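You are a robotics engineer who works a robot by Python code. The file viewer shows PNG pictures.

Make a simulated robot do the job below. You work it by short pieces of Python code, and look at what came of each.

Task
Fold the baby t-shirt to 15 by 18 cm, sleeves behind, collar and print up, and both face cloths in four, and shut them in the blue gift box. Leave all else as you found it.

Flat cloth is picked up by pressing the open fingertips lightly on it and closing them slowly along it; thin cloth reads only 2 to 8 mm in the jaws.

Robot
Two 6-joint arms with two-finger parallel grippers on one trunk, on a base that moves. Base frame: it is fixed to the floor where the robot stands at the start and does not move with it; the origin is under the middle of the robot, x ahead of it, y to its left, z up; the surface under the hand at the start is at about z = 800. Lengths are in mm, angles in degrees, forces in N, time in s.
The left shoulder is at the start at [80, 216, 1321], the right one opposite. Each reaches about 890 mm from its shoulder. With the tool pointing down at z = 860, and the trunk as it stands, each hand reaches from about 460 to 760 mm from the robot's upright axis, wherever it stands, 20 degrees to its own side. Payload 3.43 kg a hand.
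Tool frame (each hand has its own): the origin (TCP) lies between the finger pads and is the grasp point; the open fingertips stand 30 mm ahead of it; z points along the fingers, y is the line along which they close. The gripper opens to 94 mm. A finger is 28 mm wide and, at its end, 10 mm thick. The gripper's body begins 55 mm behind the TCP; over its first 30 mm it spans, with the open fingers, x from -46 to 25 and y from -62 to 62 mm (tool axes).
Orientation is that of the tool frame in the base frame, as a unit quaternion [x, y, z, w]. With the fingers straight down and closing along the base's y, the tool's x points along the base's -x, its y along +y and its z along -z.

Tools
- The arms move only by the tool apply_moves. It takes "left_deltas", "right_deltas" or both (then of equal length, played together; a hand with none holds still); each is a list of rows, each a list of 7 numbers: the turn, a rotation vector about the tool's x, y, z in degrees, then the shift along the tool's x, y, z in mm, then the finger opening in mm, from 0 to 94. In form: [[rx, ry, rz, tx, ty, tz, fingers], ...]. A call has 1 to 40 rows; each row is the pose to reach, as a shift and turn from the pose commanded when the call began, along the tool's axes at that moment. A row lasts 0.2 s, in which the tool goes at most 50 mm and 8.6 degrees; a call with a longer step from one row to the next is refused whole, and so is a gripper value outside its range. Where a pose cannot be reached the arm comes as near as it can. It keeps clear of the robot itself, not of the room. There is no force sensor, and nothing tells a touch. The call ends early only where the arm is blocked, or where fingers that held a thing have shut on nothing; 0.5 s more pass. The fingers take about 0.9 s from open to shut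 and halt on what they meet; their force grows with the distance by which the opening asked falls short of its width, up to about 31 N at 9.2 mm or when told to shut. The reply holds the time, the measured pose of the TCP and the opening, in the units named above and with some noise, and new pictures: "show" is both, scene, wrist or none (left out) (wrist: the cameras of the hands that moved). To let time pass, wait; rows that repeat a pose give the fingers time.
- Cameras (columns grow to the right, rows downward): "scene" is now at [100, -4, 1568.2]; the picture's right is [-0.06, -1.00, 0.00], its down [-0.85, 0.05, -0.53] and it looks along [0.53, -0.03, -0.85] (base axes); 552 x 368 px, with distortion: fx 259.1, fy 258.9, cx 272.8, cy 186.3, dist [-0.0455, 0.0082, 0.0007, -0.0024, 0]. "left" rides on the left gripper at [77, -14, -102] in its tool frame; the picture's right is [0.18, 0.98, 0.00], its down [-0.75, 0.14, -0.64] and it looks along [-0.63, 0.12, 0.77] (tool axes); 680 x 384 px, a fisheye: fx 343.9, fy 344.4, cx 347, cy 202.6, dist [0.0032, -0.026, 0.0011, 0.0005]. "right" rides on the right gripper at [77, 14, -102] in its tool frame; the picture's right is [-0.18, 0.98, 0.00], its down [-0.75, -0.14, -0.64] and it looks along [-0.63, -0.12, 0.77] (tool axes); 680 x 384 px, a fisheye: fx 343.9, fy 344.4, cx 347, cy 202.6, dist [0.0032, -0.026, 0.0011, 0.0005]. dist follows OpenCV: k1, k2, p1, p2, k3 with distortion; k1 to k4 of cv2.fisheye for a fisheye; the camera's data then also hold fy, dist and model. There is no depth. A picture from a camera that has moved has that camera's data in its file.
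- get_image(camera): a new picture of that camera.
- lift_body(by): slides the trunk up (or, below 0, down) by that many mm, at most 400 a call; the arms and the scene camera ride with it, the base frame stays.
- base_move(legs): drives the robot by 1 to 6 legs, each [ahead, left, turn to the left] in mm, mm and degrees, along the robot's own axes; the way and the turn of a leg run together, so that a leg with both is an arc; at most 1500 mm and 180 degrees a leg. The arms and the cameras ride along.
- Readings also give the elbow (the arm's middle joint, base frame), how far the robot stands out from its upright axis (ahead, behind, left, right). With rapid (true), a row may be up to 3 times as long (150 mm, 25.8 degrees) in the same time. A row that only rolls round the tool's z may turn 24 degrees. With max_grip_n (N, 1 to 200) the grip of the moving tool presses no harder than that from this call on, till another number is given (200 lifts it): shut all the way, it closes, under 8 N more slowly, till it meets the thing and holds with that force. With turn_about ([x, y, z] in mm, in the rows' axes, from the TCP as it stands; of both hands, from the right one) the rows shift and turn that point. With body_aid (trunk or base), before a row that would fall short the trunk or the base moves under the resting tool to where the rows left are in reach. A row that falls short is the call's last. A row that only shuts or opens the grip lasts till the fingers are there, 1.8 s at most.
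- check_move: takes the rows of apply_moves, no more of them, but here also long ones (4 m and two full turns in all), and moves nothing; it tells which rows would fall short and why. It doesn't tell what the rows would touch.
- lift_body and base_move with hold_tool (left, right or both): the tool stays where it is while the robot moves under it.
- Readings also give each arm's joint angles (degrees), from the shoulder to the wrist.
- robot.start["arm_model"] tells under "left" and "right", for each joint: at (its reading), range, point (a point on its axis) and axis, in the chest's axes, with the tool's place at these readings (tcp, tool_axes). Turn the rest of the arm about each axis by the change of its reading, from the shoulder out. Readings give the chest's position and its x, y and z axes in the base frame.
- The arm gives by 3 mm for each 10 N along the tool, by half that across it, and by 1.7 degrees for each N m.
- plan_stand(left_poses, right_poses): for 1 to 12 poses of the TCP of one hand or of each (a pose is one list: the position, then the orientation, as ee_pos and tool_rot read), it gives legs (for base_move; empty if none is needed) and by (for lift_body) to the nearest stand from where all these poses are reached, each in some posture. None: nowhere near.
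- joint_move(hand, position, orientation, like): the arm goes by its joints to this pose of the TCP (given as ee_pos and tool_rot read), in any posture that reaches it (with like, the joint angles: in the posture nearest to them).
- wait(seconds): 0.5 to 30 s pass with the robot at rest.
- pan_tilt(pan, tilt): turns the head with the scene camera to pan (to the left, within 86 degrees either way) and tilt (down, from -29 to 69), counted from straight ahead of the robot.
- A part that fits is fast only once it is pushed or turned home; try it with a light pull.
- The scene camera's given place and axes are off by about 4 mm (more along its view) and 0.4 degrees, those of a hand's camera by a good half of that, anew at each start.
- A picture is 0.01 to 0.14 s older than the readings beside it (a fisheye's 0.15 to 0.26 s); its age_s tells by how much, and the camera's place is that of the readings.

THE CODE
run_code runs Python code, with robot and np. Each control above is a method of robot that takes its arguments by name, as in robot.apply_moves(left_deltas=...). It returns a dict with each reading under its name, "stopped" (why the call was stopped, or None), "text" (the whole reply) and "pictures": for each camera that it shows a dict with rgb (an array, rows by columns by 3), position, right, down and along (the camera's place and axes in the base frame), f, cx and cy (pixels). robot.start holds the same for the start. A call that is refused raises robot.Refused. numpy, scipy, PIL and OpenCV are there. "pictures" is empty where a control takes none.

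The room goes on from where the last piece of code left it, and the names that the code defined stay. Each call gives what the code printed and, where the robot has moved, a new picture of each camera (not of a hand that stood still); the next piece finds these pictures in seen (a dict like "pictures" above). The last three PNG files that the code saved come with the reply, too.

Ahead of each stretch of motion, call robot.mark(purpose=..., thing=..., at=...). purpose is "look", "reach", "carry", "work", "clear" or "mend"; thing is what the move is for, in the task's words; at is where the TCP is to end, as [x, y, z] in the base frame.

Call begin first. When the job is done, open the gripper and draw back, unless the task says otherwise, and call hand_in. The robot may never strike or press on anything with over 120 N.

Request:
begin()

```text
The code runs in /workdir/runs/start0.
clock: 0.0
left_ee_pos: [578.6, 269.7, 911.5]
left_tool_rot: [-0.001, 1.0, 0.0, 0.0]
left_finger_gap: 94.1
left_joint angles: [6.2, 27.1, 0.0, 88.0, 0.0, -115.1, -6.1]
left_elbow: [277.0, 237.0, 1016.0]
right_ee_pos: [596.3, -253.8, 912.0]
right_tool_rot: [0.0, 1.0, 0.0, 0.0]
right_finger_gap: 94.1
right_joint angles: [4.2, 29.7, 0.0, 83.8, 0.0, -113.5, -4.2]
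right_elbow: [291.0, -231.0, 1025.0]
trunk travel left (down, up): [-653.0, 187.0]
robot x, y, heading: [-0.2, 1.2, 0.0]
stands out: [640.0, 330.0, 330.0, 320.0]
chest position: [0.4, 0.0, 1321.2]
chest axes: [[1.0, 0.0, -0.0003], [0.0, 1.0, 0.0], [0.0003, 0.0, 1.0]]
head pan, tilt: [-3.3, 57.9]
at 0 s; pictures: scene, right, left
```

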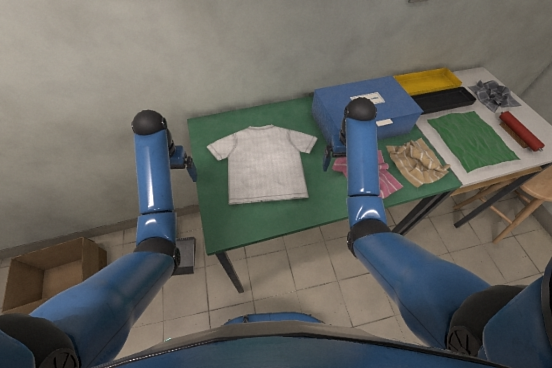

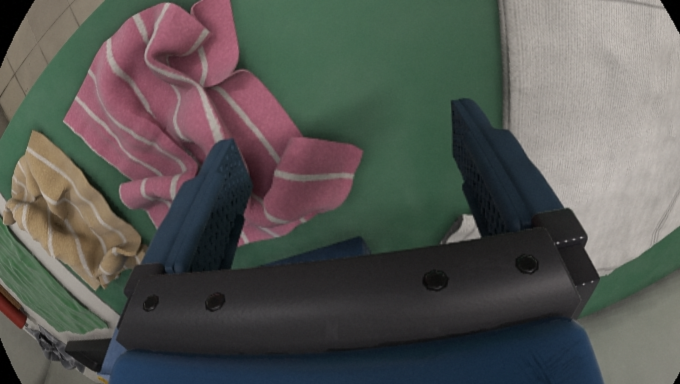

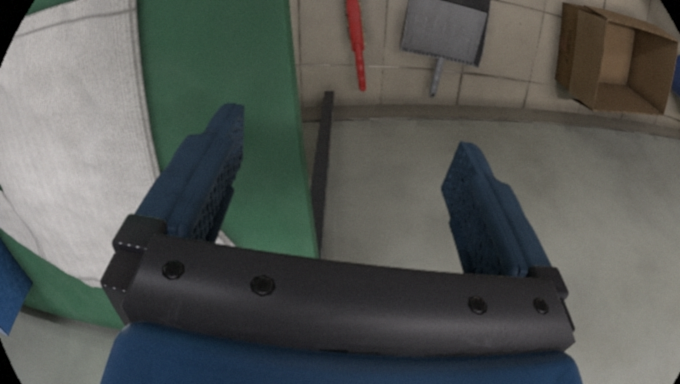

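```python
import cv2, json
from PIL import Image
s=robot.start
print({k:(v if k!='pictures' else None) for k,v in s.items()})
for k,p in s['pictures'].items():
    print(k,{a:b for a,b in p.items() if a!='rgb'})
im=s['pictures']['scene']['rgb']
Image.fromarray(im).resize((1656,1104),Image.LANCZOS).save('a.png')
Image.fromarray(im[50:230,170:552]).resize((382*4,180*4),Image.LANCZOS).save('b.png')
```

```text
{'stopped': None, 'text': 'clock: 0.0\nleft_ee_pos: [578.6, 269.7, 911.5]\nleft_tool_rot: [-0.001, 1.0, 0.0, 0.0]\nleft_finger_gap: 94.1\nleft_joint angles: [6.2, 27.1, 0.0, 88.0, 0.0, -115.1, -6.1]\nleft_elbow: [277.0, 237.0, 1016.0]\nright_ee_pos: [596.3, -253.8, 912.0]\nright_tool_rot: [0.0, 1.0, 0.0, 0.0]\nright_finger_gap: 94.1\nright_joint angles: [4.2, 29.7, 0.0, 83.8, 0.0, -113.5, -4.2]\nright_elbow: [291.0, -231.0, 1025.0]\ntrunk travel left (down, up): [-653.0, 187.0]\nrobot x, y, heading: [-0.2, 1.2, 0.0]\nstands out: [640.0, 330.0, 330.0, 320.0]\nchest position: [0.4, 0.0, 1321.2]\nchest axes: [[1.0, 0.0, -0.0003], [0.0, 1.0, 0.0], [0.0003, 0.0, 1.0]]\nhead pan, tilt: [-3.3, 57.9]', 'clock': 0.0, 'left_ee_pos': [578.6, 269.7, 911.5], 'left_tool_rot': [-0.001, 1.0, 0.0, 0.0], 'left_finger_gap': 94.1, 'left_joint angles': [6.2, 27.1, 0.0, 88.0, 0.0, -115.1, -6.1], 'left_elbow': [277.0, 237.0, 1016.0], 'right_ee_pos': [596.3, -253.8, 912.0], 'right_tool_rot': [0.0, 1.0, 0.0, 0.0], 'right_finger_gap': 94.1, 'right_joint angles': [4.2, 29.7, 0.0, 83.8, 0.0, -113.5, -4.2], 'right_elbow': [291.0, -231.0, 1025.0], 'trunk travel left (down, up)': [-653.0, 187.0], 'robot x, y, heading': [-0.2, 1.2, 0.0], 'stands out': [640.0, 330.0, 330.0, 320.0], 'chest position': [0.4, 0.0, 1321.2], 'chest axes': [[1.0, 0.0, -0.0003], [0.0, 1.0, 0.0], [0.0003, 0.0, 1.0]], 'head pan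, tilt': [-3.3, 57.9], 'pictures': None, 'arm_model': {'left': {'at': [6.18, 27.1, 0.0, 88.01, -0.02, -115.13, -6.08], 'range': [[-107.0, 107.0], [-66.0, 124.0], [0.0, 0.0], [2.0, 147.0], [-164.0, 164.0], [-115.0, 115.0], [-172.0, 172.0]], 'point': [[79.6, 215.6, 102.1], [79.6, 215.6, 0.2], [128.9, 221.0, -96.5], [276.6, 237.0, -305.5], [383.7, 248.6, -295.8], [578.1, 269.6, -204.2], [578.1, 269.7, -274.2]], 'axis': [[-0.0003, 0.0, 1.0], [0.1077, -0.9942, 0.0], [0.0, 0.0, 0.0], [0.1077, -0.9942, 0.0], [-0.9001, -0.0975, -0.4246], [0.1079, -0.9942, -0.0003], [0.0, -0.0003, 1.0]], 'slides': [False, False, False, False, False, False, False], 'tcp': [578.1, 269.7, -409.2], 'tool_axes': [[-1.0, -0.0019, 0.0], [-0.0019, 1.0, 0.0003], [0.0, 0.0003, -1.0]]}, 'right': {'at': [4.23, 29.66, 0.0, 83.84, 0.0, -113.5, -4.23], 'range': [[-107.0, 107.0], [-66.0, 124.0], [0.0, 0.0], [2.0, 147.0], [-164.0, 164.0], [-115.0, 115.0], [-172.0, 172.0]], 'point': [[79.6, -215.6, 102.1], [79.6, -215.6, 0.2], [133.3, -219.6, -94.2], [290.6, -231.2, -296.3], [398.3, -239.2, -289.7], [595.8, -253.8, -203.6], [595.8, -253.8, -273.6]], 'axis': [[0.0003, 0.0, -1.0], [-0.0737, -0.9973, 0.0], [0.0, 0.0, 0.0], [-0.0737, -0.9973, 0.0], [0.9145, -0.0676, 0.3989], [-0.0737, -0.9973, 0.0], [0.0003, 0.0, -1.0]], 'slides': [False, False, False, False, False, False, False], 'tcp': [595.8, -253.8, -408.6], 'tool_axes': [[-1.0, -0.0001, -0.0003], [-0.0001, 1.0, 0.0], [0.0003, 0.0, -1.0]]}}}
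scene {'position': array([ 100. ,   -4. , 1568.2]), 'right': array([-0.0572, -0.9984,  0.    ]), 'down': array([-0.8458,  0.0485, -0.5314]), 'along': array([ 0.5305, -0.0304, -0.8471]), 'f': 259.1, 'cx': 272.8, 'cy': 186.3, 'fy': 258.9, 'dist': array([-0.0455,  0.0082,  0.0007, -0.0024,  0.    ]), 'model': 'radial', 'age_s': 0.021}
right {'position': array([ 518.9, -239.7, 1014.1]), 'right': array([ 1.848e-01,  9.828e-01, -8.000e-04]), 'down': array([ 0.7534, -0.1411,  0.6422]), 'along': array([ 0.631 , -0.1193, -0.7666]), 'f': 343.9, 'cx': 347.0, 'cy': 202.6, 'fy': 344.4, 'dist': array([ 0.0032, -0.026 ,  0.0011,  0.0005]), 'model': 'fisheye', 'age_s': 0.238}
left {'position': array([ 502. ,  254.6, 1013.4]), 'right': array([-1.854e-01,  9.826e-01, -7.000e-04]), 'down': array([0.7535, 0.1427, 0.6418]), 'along': array([ 0.6307,  0.1185, -0.7669]), 'f': 343.9, 'cx': 347.0, 'cy': 202.6, 'fy': 344.4, 'dist': array([ 0.0032, -0.026 ,  0.0011,  0.0005]), 'model': 'fisheye', 'age_s': 0.24}
at 0 s; pictures: a.png, b.png
```

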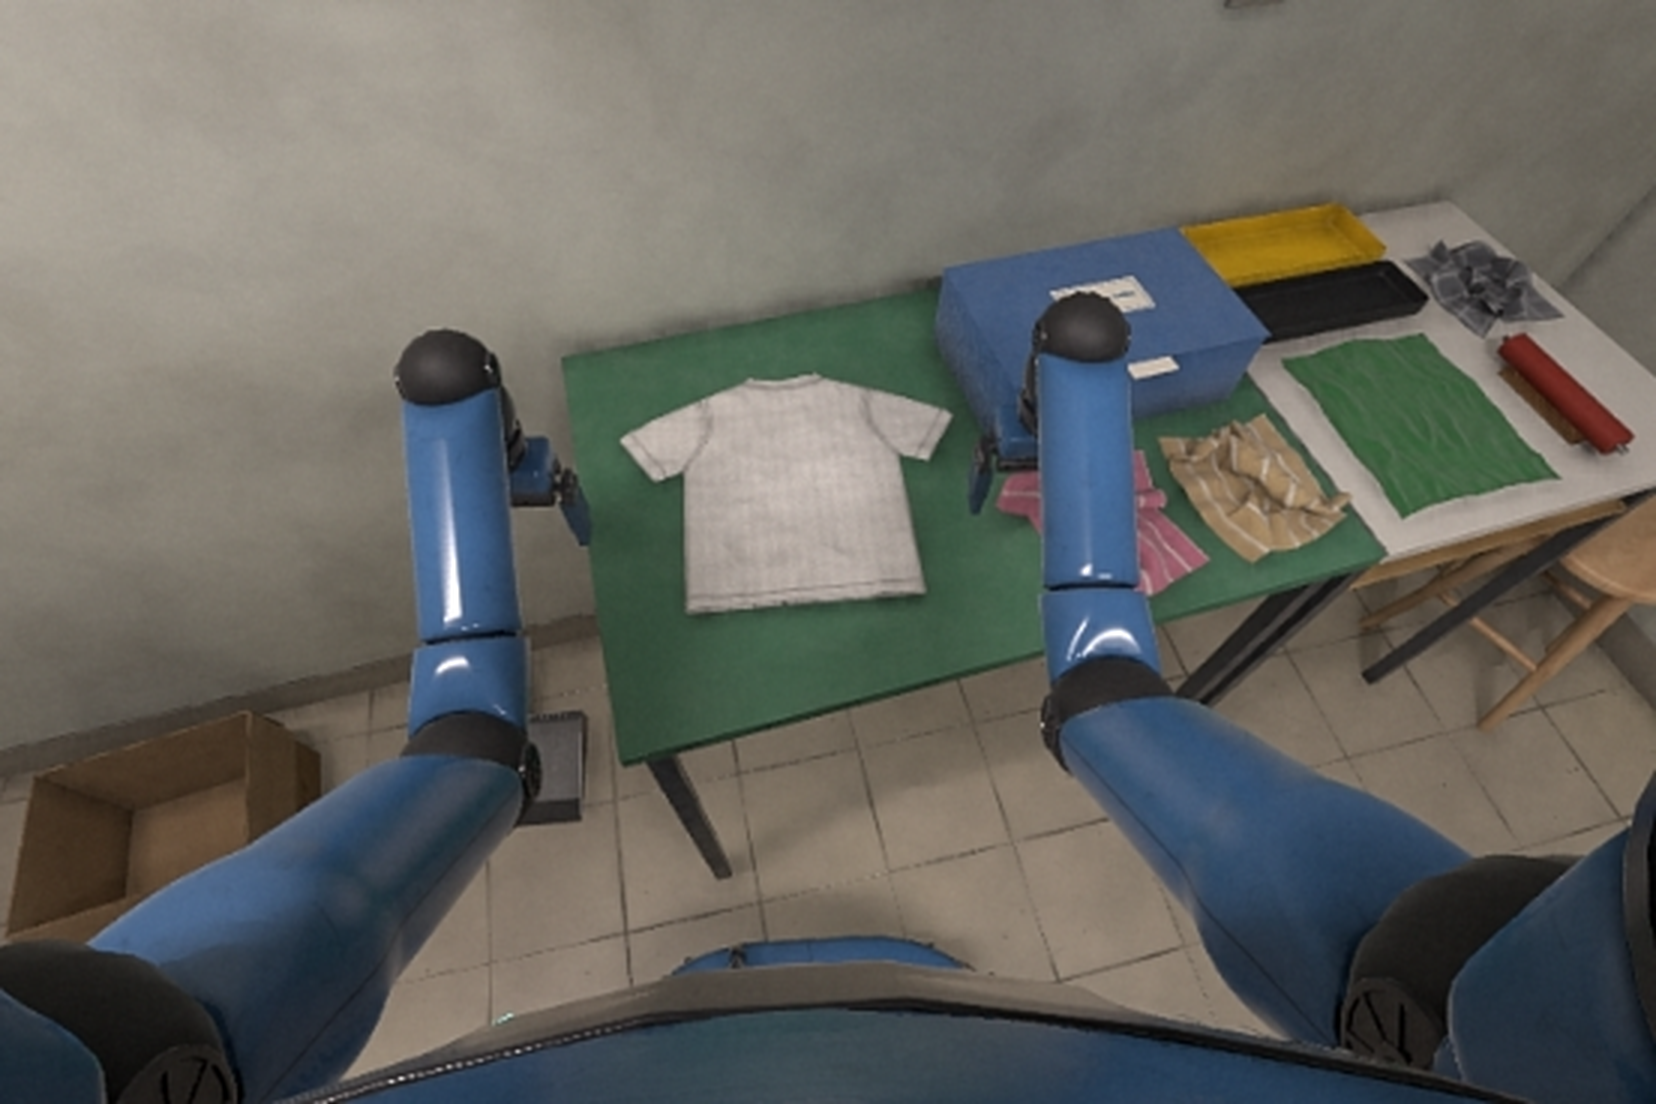

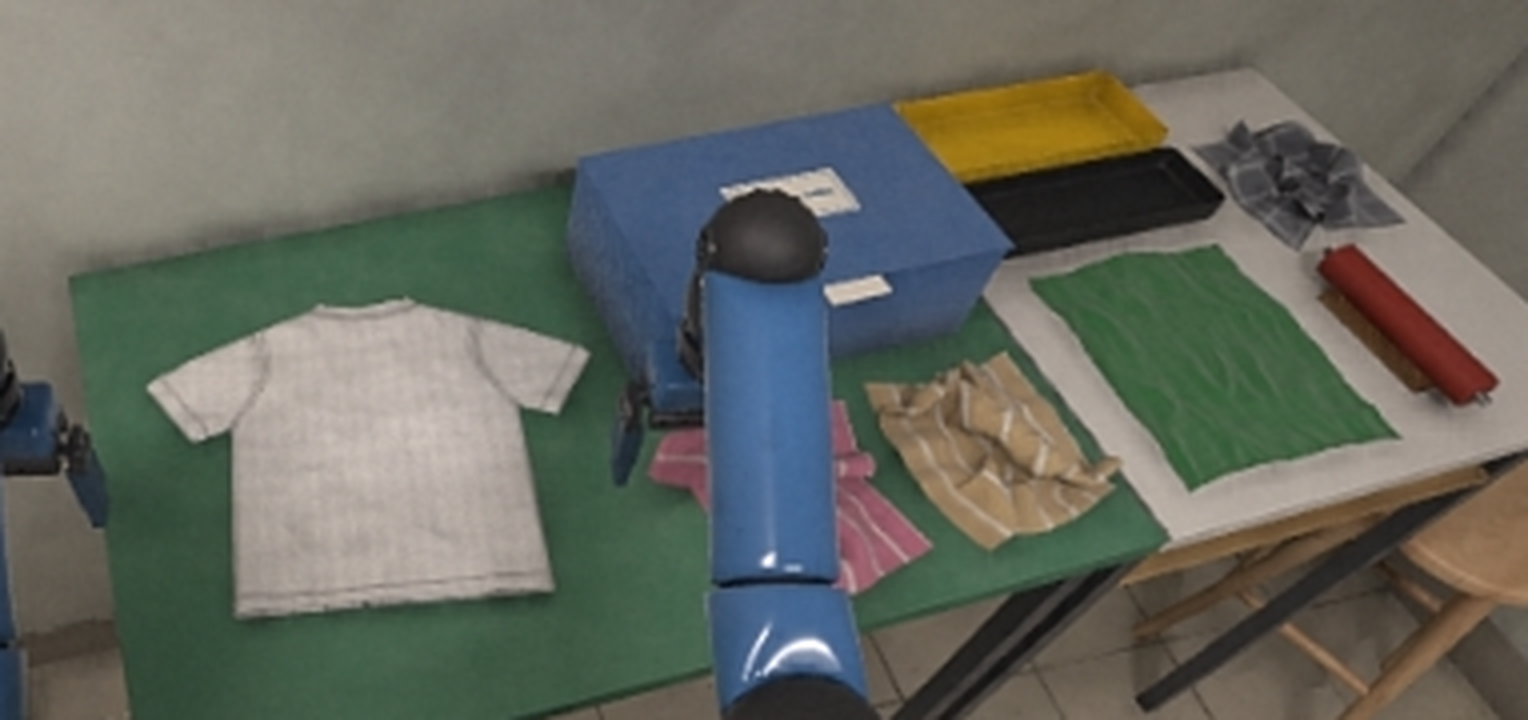

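```python
from scipy.spatial.transform import Rotation as Rot, Slerp
from PIL import ImageDraw
def camR(p):
    R=np.array([p['right'],p['down'],p['along']],float)
    u,_,vt=np.linalg.svd(R); return u@vt
def Kof(p): return np.array([[p['f'],0,p['cx']],[0,p.get('fy',p['f']),p['cy']],[0,0,1.]])
def proj(p,P):
    P=np.asarray(P,float).reshape(-1,3)
    c=(P-p['position'])@camR(p).T
    d=p['dist']
    if p['model']=='fisheye':
        r=np.hypot(c[:,0],c[:,1]); th=np.arctan2(r,c[:,2])
        td=th*(1+d[0]*th**2+d[1]*th**4+d[2]*th**6+d[3]*th**8)
        td=np.where(th>1.45,10,td)
        x=c[:,0]/np.maximum(r,1e-9)*td; y=c[:,1]/np.maximum(r,1e-9)*td
    else:
        z=np.where(c[:,2]>1e-3,c[:,2],1e-3)
        a=c[:,0]/z;b=c[:,1]/z;r2=a*a+b*b
        k=1+d[0]*r2+d[1]*r2**2+d[4]*r2**3
        x=a*k+2*d[2]*a*b+d[3]*(r2+2*a*a); y=b*k+d[2]*(r2+2*b*b)+2*d[3]*a*b
    return np.c_[p['f']*x+p['cx'],p.get('fy',p['f'])*y+p['cy']]
def ray(p,uv):
    uv=np.asarray(uv,float).reshape(-1,1,2)
    if p['model']=='fisheye':
        xy=(uv[:,0]-[p['cx'],p['cy']])/[p['f'],p['fy']]
        td=np.linalg.norm(xy,axis=1); th=td.copy(); d=p['dist']
        for i in range(30):
            f=th*(1+d[0]*th**2+d[1]*th**4+d[2]*th**6+d[3]*th**8)-td
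            th-=f/(1+3*d[0]*th**2+5*d[1]*th**4+7*d[2]*th**6+9*d[3]*th**8)
        v=np.c_[xy/np.maximum(td,1e-9)[:,None]*np.sin(th)[:,None],np.cos(th)]
    else:
        xy=cv2.undistortPoints(uv,Kof(p),np.array(p['dist'],float))[:,0]
        v=np.c_[xy,np.ones(len(xy))]
    v=v@camR(p); return v/np.linalg.norm(v,axis=1)[:,None]
def onz(p,uv,z):
    v=ray(p,uv); t=(z-p['position'][2])/v[:,2]
    return p['position']+v*t[:,None]
def tri(obs):
    A=np.zeros((3,3));b=np.zeros(3)
    for p,uv in obs:
        v=ray(p,uv)[0];M=np.eye(3)-np.outer(v,v);A+=M;b+=M@p['position']
    X=np.linalg.solve(A,b)
    return X,[np.round(proj(p,X)[0]-uv,1) for p,uv in obs]
def ortho(p,x0,x1,y0,y1,z=800,s=1.5,grid=50,name=None,marks=()):
    H=int((x1-x0)*s);W=int((y1-y0)*s)
    X,Y=np.meshgrid(x1-(np.arange(H)+.5)/s,y1-(np.arange(W)+.5)/s,indexing='ij')
    uv=proj(p,np.c_[X.ravel(),Y.ravel(),np.full(X.size,z)]).astype(np.float32)
    o=cv2.remap(p['rgb'],uv[:,0].reshape(H,W),uv[:,1].reshape(H,W),cv2.INTER_CUBIC)
    if grid:
        ov=o.copy()
        for x in range(int(np.ceil(x0/grid))*grid,int(x1)+1,grid):
            r=int((x1-x)*s);cv2.line(ov,(0,r),(W,r),(255,255,0),1)
        for y in range(int(np.ceil(y0/grid))*grid,int(y1)+1,grid):
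            c=int((y1-y)*s);cv2.line(ov,(c,0),(c,H),(255,255,0),1)
        o=cv2.addWeighted(ov,.3,o,.7,0)
        for x in range(int(np.ceil(x0/grid))*grid,int(x1)+1,grid):
            r=int((x1-x)*s);cv2.putText(o,str(x),(2,r-2),0,.4,(255,255,0),1,cv2.LINE_AA)
        for y in range(int(np.ceil(y0/grid))*grid,int(y1)+1,grid):
            c=int((y1-y)*s);cv2.putText(o,str(y),(c+2,12),0,.4,(255,255,0),1,cv2.LINE_AA)
    for m in marks:
        cv2.circle(o,(int((y1-m[1])*s),int((x1-m[0])*s)),4,(255,0,0),1,cv2.LINE_AA)
    if name: Image.fromarray(o).save(name)
    return o
P0=s['pictures']
ortho(P0['scene'],250,1100,-1000,350,s=1.2,name='a.png')
ortho(P0['right'],350,850,-700,50,s=1.8,name='b.png')
ortho(P0['left'],350,900,-150,350,s=1.8,name='c.png')
```

```text
at 0 s; pictures: a.png, b.png, c.png
```

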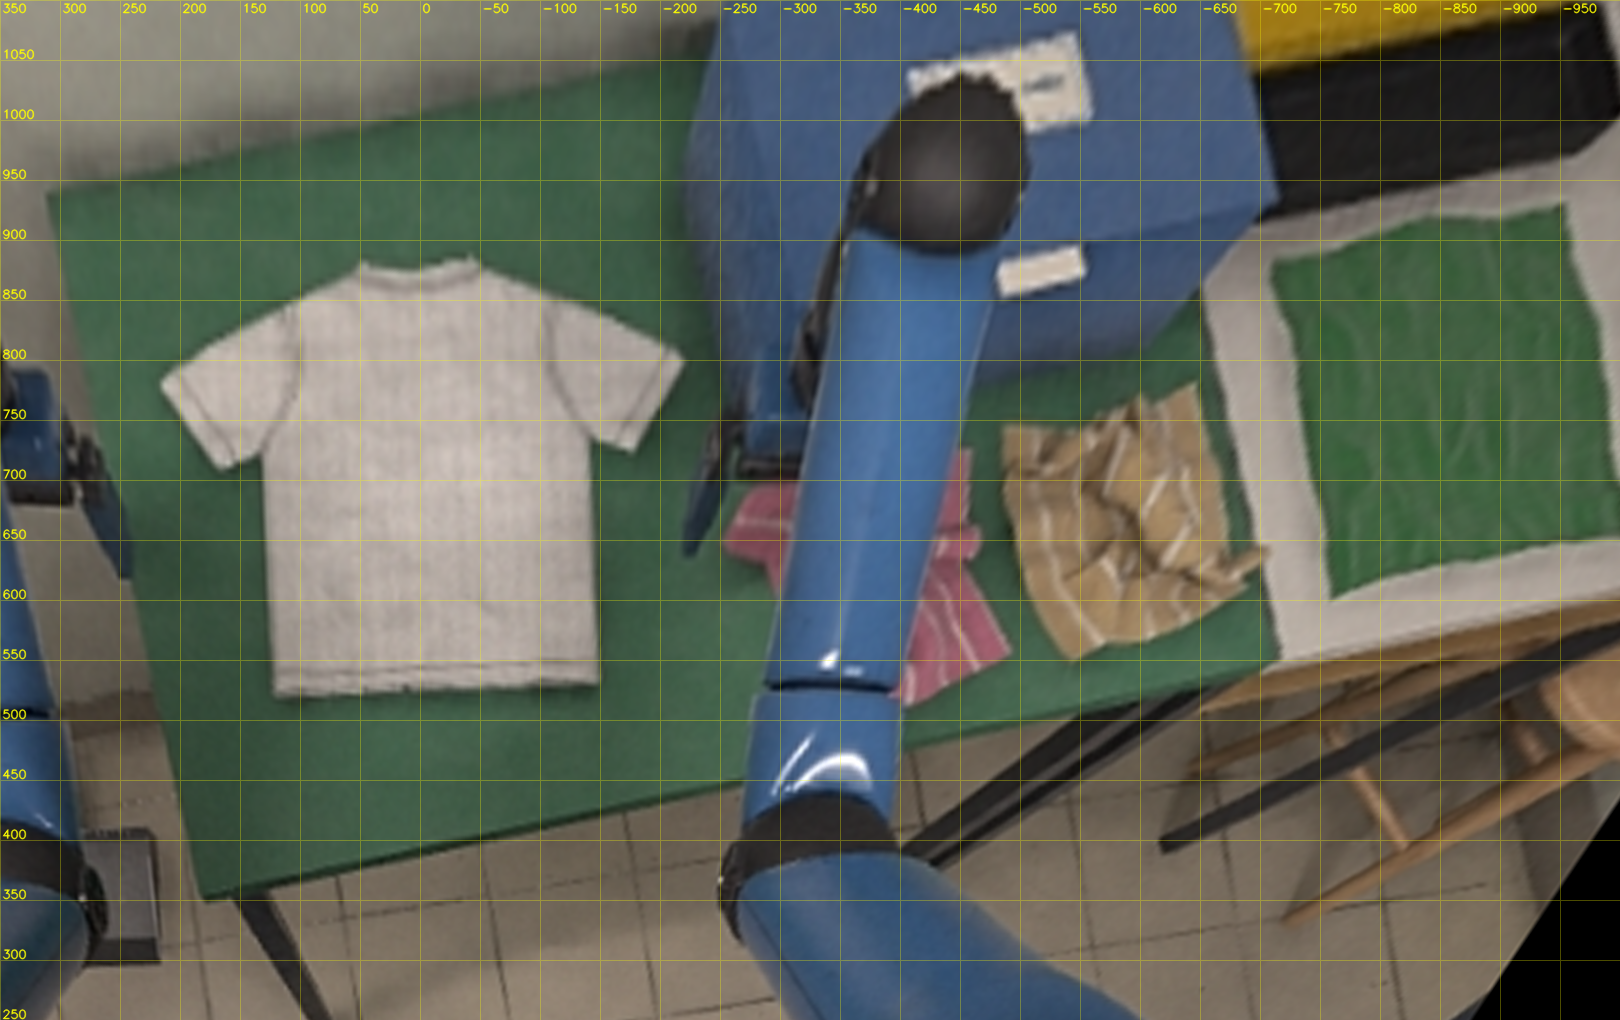

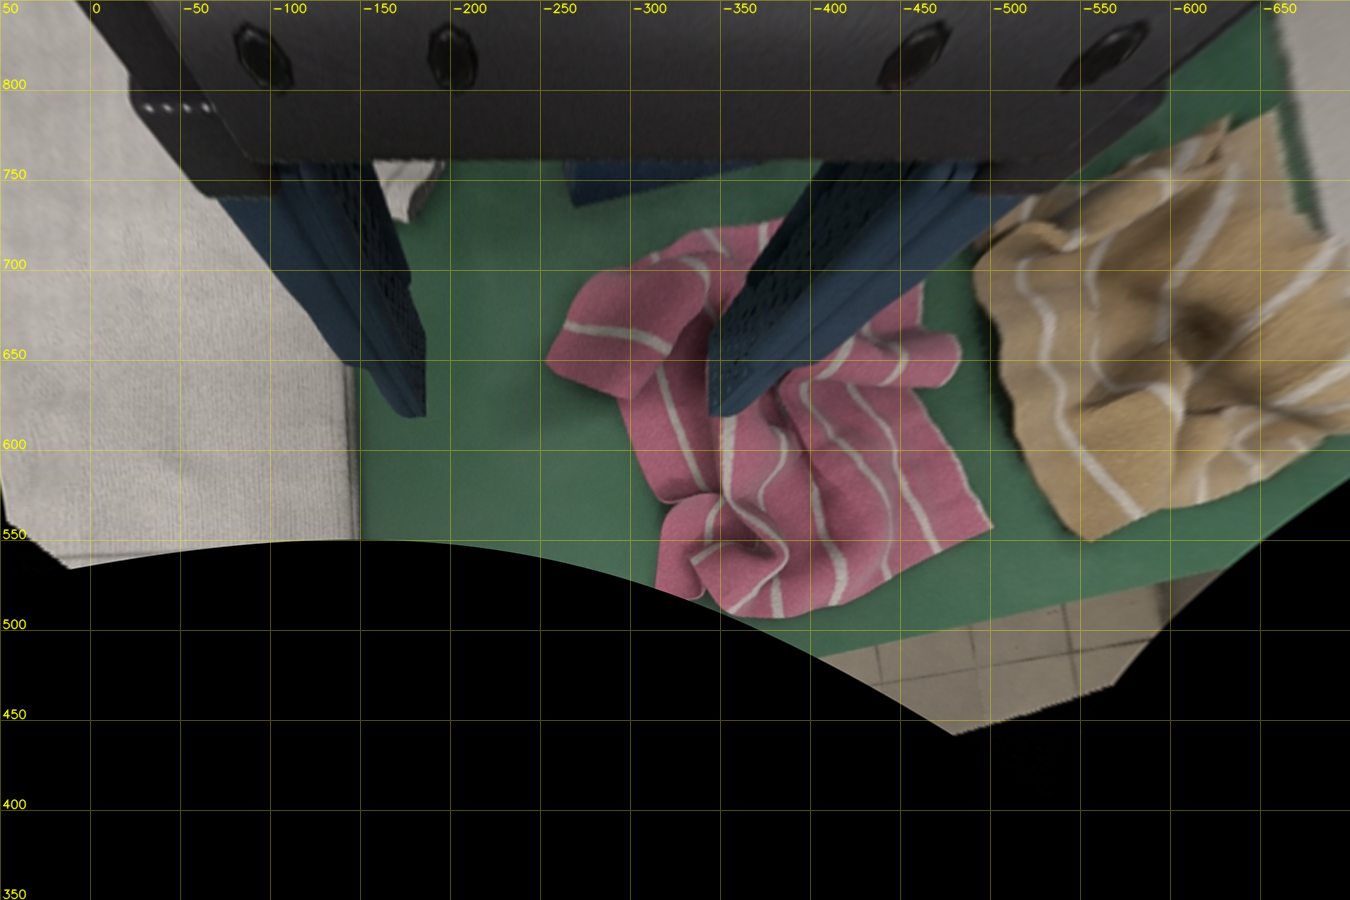

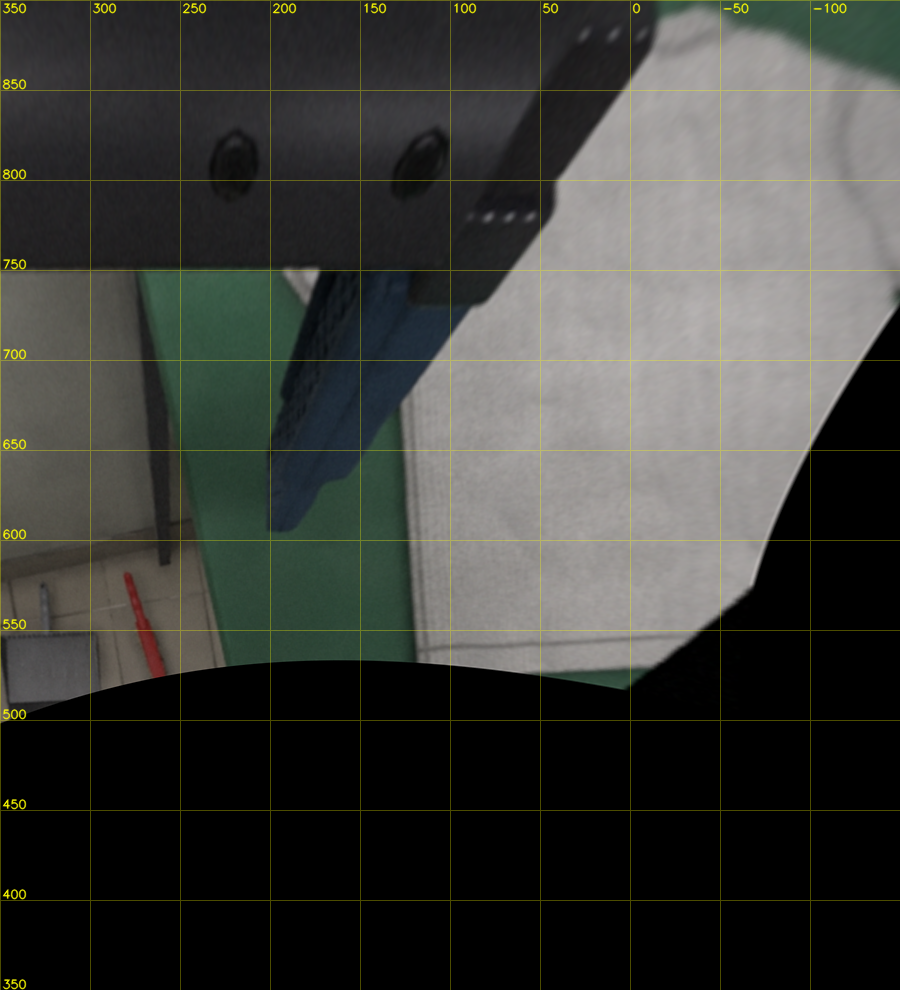

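```python
from scipy.optimize import least_squares
AM=s['arm_model']
def fk(hand,q,full=False):
    m=AM[hand]; R=np.eye(3); t=np.zeros(3); pts=[]
    for i in range(7):
        p=np.array(m['point'][i]); a=np.array(m['axis'][i],float)
        pts.append(R@p+t)
        if i==2: continue
        Ri=Rot.from_rotvec(a/np.linalg.norm(a)*np.radians(q[i]-m['at'][i])).as_matrix()
        t=R@(p-Ri@p)+t; R=R@Ri
    T=R@np.array(m['tcp'])+t; RT=R@np.array(m['tool_axes']).T
    return (T,RT,np.array(pts)) if full else (T,RT)
IDX=[0,1,3,4,5,6]
def Rz(a): return Rot.from_euler('z',a,degrees=True).as_matrix()
def ik(hand,P,R,stand,q0=None):
    # stand=(x,y,heading,chest z)
    B=Rz(stand[2]); c=np.array([stand[0],stand[1],stand[3]])
    Pl=B.T@(np.array(P,float)-c); Rl=B.T@R
    rg=np.array(AM[hand]['range'])[IDX]
    q0=np.array(AM[hand]['at'] if q0 is None else q0,float)
    def f(x):
        q=np.zeros(7);q[IDX]=x;T,RT=fk(hand,q)
        return np.r_[T-Pl,Rot.from_matrix(RT@Rl.T).as_rotvec()*200]
    r=least_squares(f,np.clip(q0[IDX],rg[:,0]+.01,rg[:,1]-.01),bounds=(rg[:,0],rg[:,1]),max_nfev=60)
    q=np.zeros(7);q[IDX]=r.x
    T,RT,pts=fk(hand,q,True)
    return q,np.linalg.norm(r.fun),pts@B.T+c
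S=P0['scene']
for z in (200,300,400): print(z,onz(S,[(272,313),(225,323),(324,322)],z).round())
print('dustpan etc',onz(S,[(194,238),(194,273),(106,255),(241,292)],0).round())
# stereo on common points
big=lambda p,x0,y0,x1,y1,k,name: Image.fromarray(p['rgb'][y0:y1,x0:x1]).resize(((x1-x0)*k,(y1-y0)*k),Image.BICUBIC).save(name)
ims=[robot.get_image(camera='scene') for i in range(6)]
print(ims[0].keys())
```

```text
200 [[ 239.   -9.  200.]
 [ 208.  215.  200.]
 [ 184. -253.  200.]]
300 [[ 229.   -8.  300.]
 [ 200.  199.  300.]
 [ 178. -235.  300.]]
400 [[ 219.   -8.  400.]
 [ 192.  183.  400.]
 [ 172. -217.  400.]]
dustpan etc [[ 722.  463.    0.]
 [ 502.  441.    0.]
 [ 638. 1002.    0.]
 [ 380.  162.    0.]]
dict_keys(['stopped', 'text', 'taken', 'pictures'])
at 0 s; pictures: none, as the robot has not moved
```

```python
def grab(cam,n=4):
    ps=[robot.get_image(camera=cam)['pictures'][cam] for i in range(n)]
    p=dict(ps[-1]); p['rgb']=np.mean([q['rgb'].astype(float) for q in ps],0).round().astype(np.uint8)
    p['position']=np.mean([q['position'] for q in ps],0)
    return p
S0=grab('scene',6);R0=grab('right');L0=grab('left')
print(ims[0]['text'],ims[0]['taken'])
big(S0,300,55,440,150,10,'a.png')
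big(S0,195,115,330,215,10,'b.png')
Image.fromarray(np.vstack([R0['rgb'],L0['rgb']])).resize((1360,1536),Image.BICUBIC).save('c.png')
```

```text
taken
at 0 s; pictures: a.png, b.png, c.png
```

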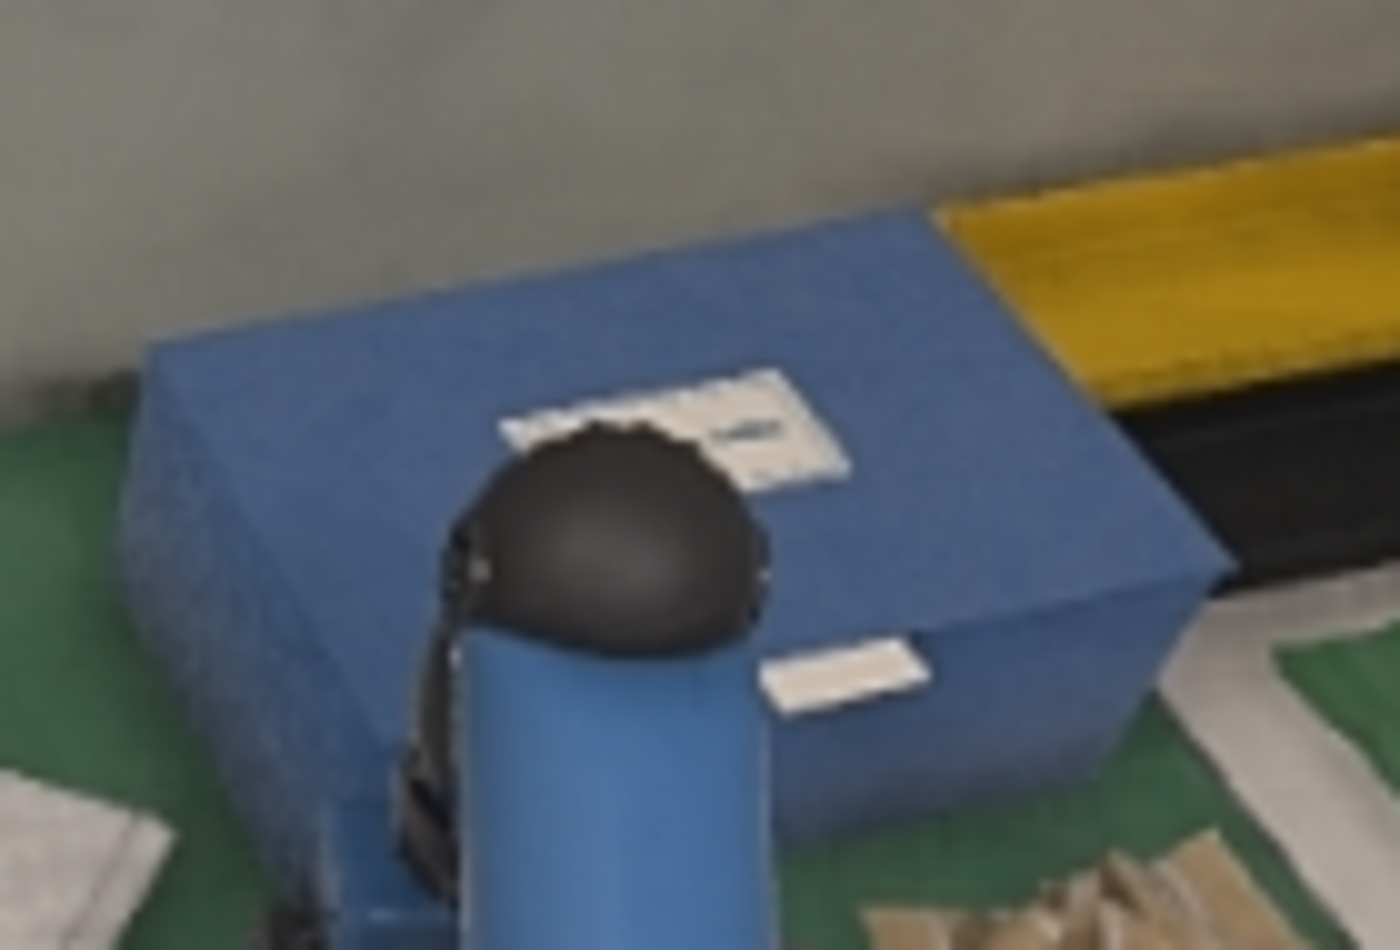

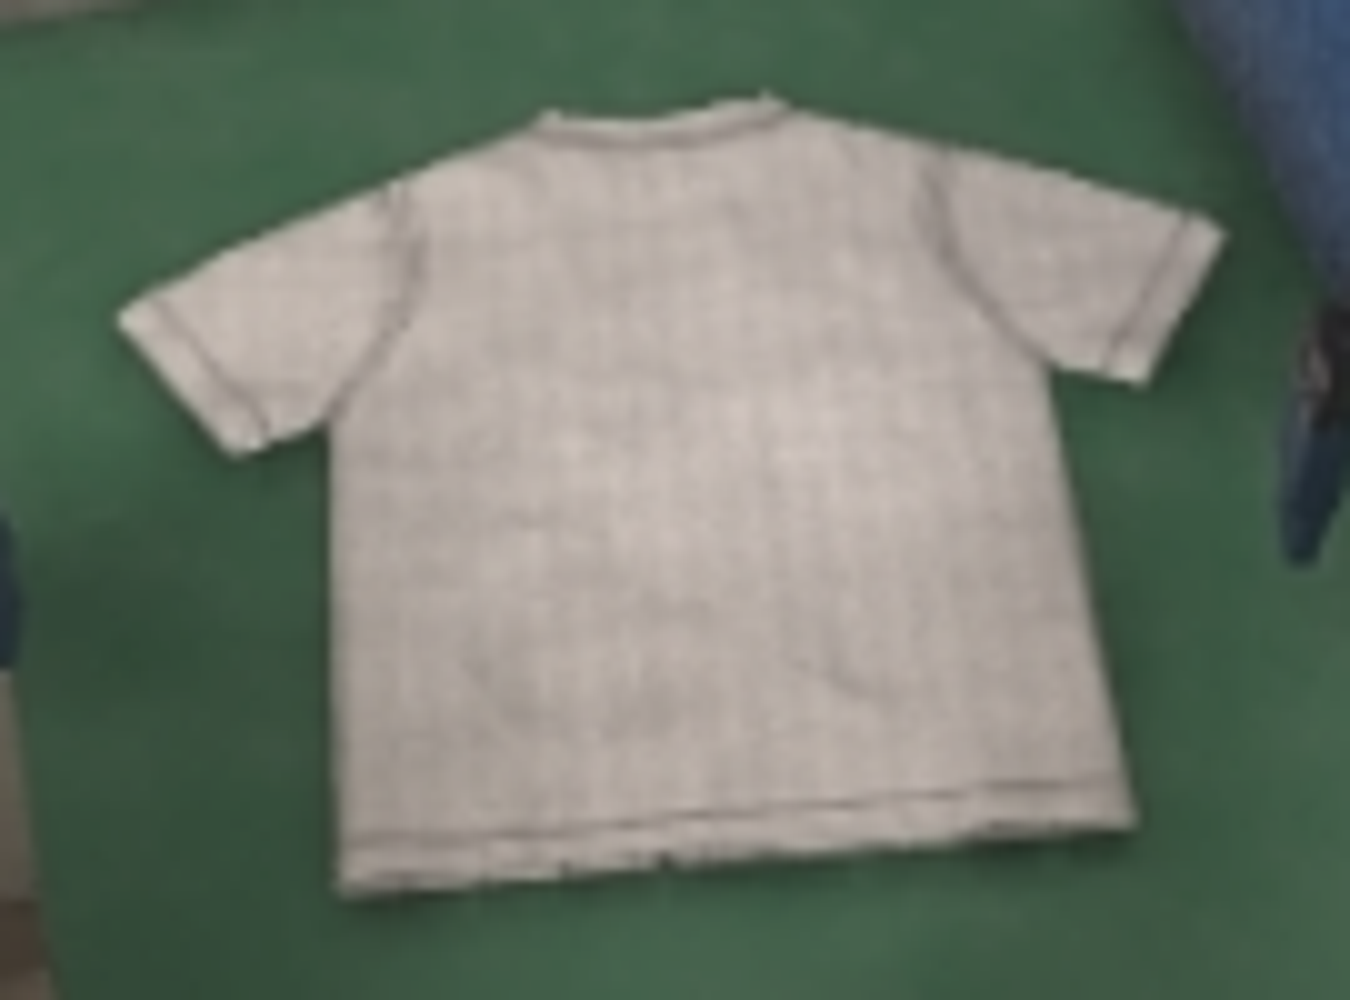

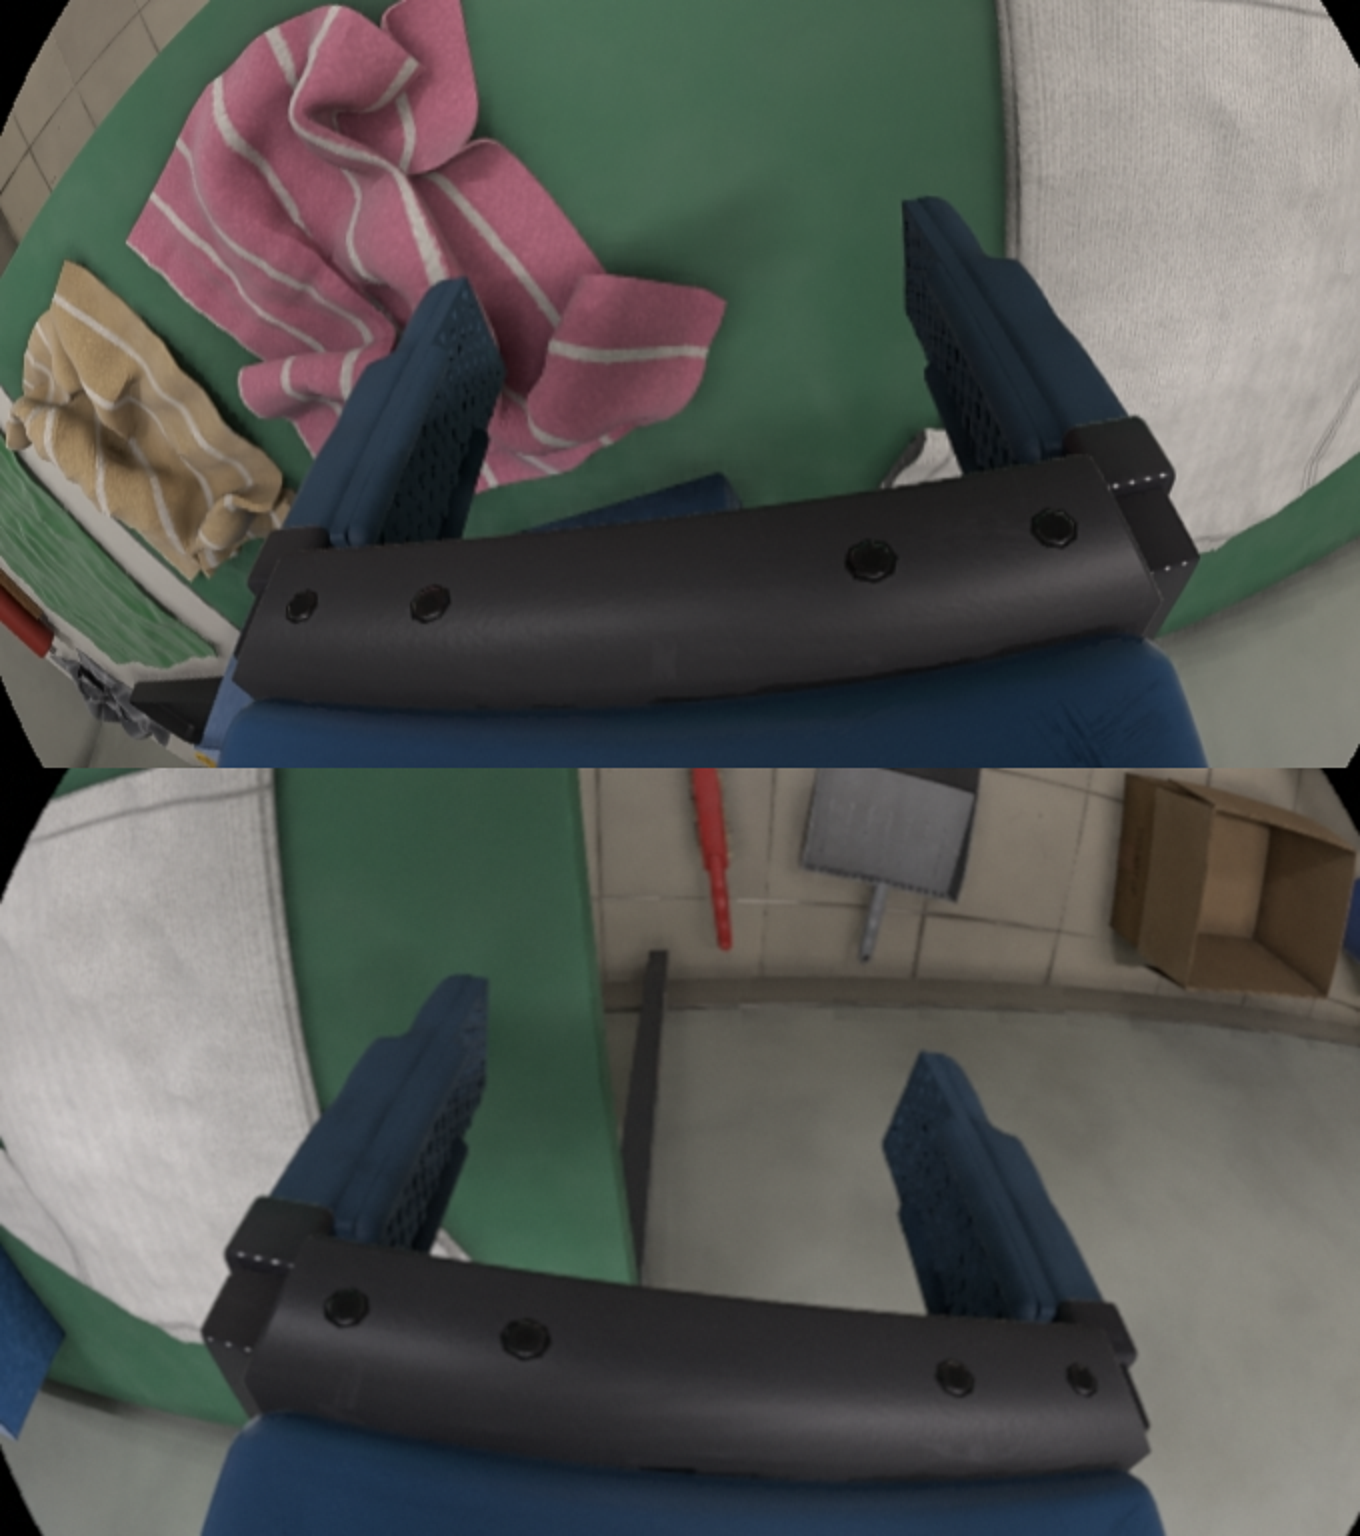

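```python
def tool_pt(p,uv,pos,quat,yy):
    R=Rot.from_quat(quat).as_matrix()
    o=R.T@(p['position']-pos); v=R.T@ray(p,uv)[0]
    return o+v*(yy-o[1])/v[1]
for uv,yy in [((903/2,203/2),47),((906/2,310/2),47),((466/2,278/2),-47),((502/2,368/2),-47),((487/2,432/2),-47)]:
    print(tool_pt(R0,uv,np.array(s['right_ee_pos']),s['right_tool_rot'],yy).round(1))
big(S0,370,130,470,210,12,'a.png')
big(R0,0,80,160,300,6,'b.png')
sh={'hemL':(335,890),'hemR':(1137,826),'pitL':(333,420),'pitR':(1050,360),'cuffLlo':(237,456),'cuffLhi':(117,316),'cuffRlo':(1143,384),'cuffRhi':(1227,233),'neckL':(548,113),'neckR':(768,95),'shL':(400,181),'shR':(945,146)}
SH={k:onz(S0,[(195+v[0]/10-.5,115+v[1]/10-.5)],804)[0] for k,v in sh.items()}
for k,v in SH.items(): print(k,v.round(1))
print(tri([(S0,(195+114.3-.5,115+38.4-.5)),(R0,(922/2-.5,429/2-.5))]))
print(tri([(S0,(195+76.8-.5,115+9.5-.5)),(L0,(200/2-.5,(1343-768)/2-.5))]))
```

```text
[15.7 47.  29.1]
[-11.2  47.   28.8]
[ 18.3 -47.   23.2]
[ -5.9 -47.   22.5]
[ -8.4 -47.    3.1]
hemL [519.3 122.  804. ]
hemR [ 528.4 -149.1  804. ]
pitL [720.4 129.7 804. ]
pitR [ 734.1 -142.6  804. ]
cuffLlo [705.3 164.9 804. ]
cuffLhi [776.9 215.2 804. ]
cuffRlo [ 720.4 -176.6  804. ]
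cuffRhi [ 795.3 -220.3  804. ]
neckL [876.2  47.7 804. ]
neckR [881.3 -42.7 804. ]
shL [841.7 107.3 804. ]
shR [ 848.5 -112.8  804. ]
(array([ 725.91988108, -178.15921545,  798.68892261]), [array([ 0. , -0.2]), array([ 0.1, -1.1])])
(array([912.41402446, -41.4513359 , 781.61940018]), [array([-0.7, -1.4]), array([-1.2, -4.1])])
at 0 s; pictures: a.png, b.png
```

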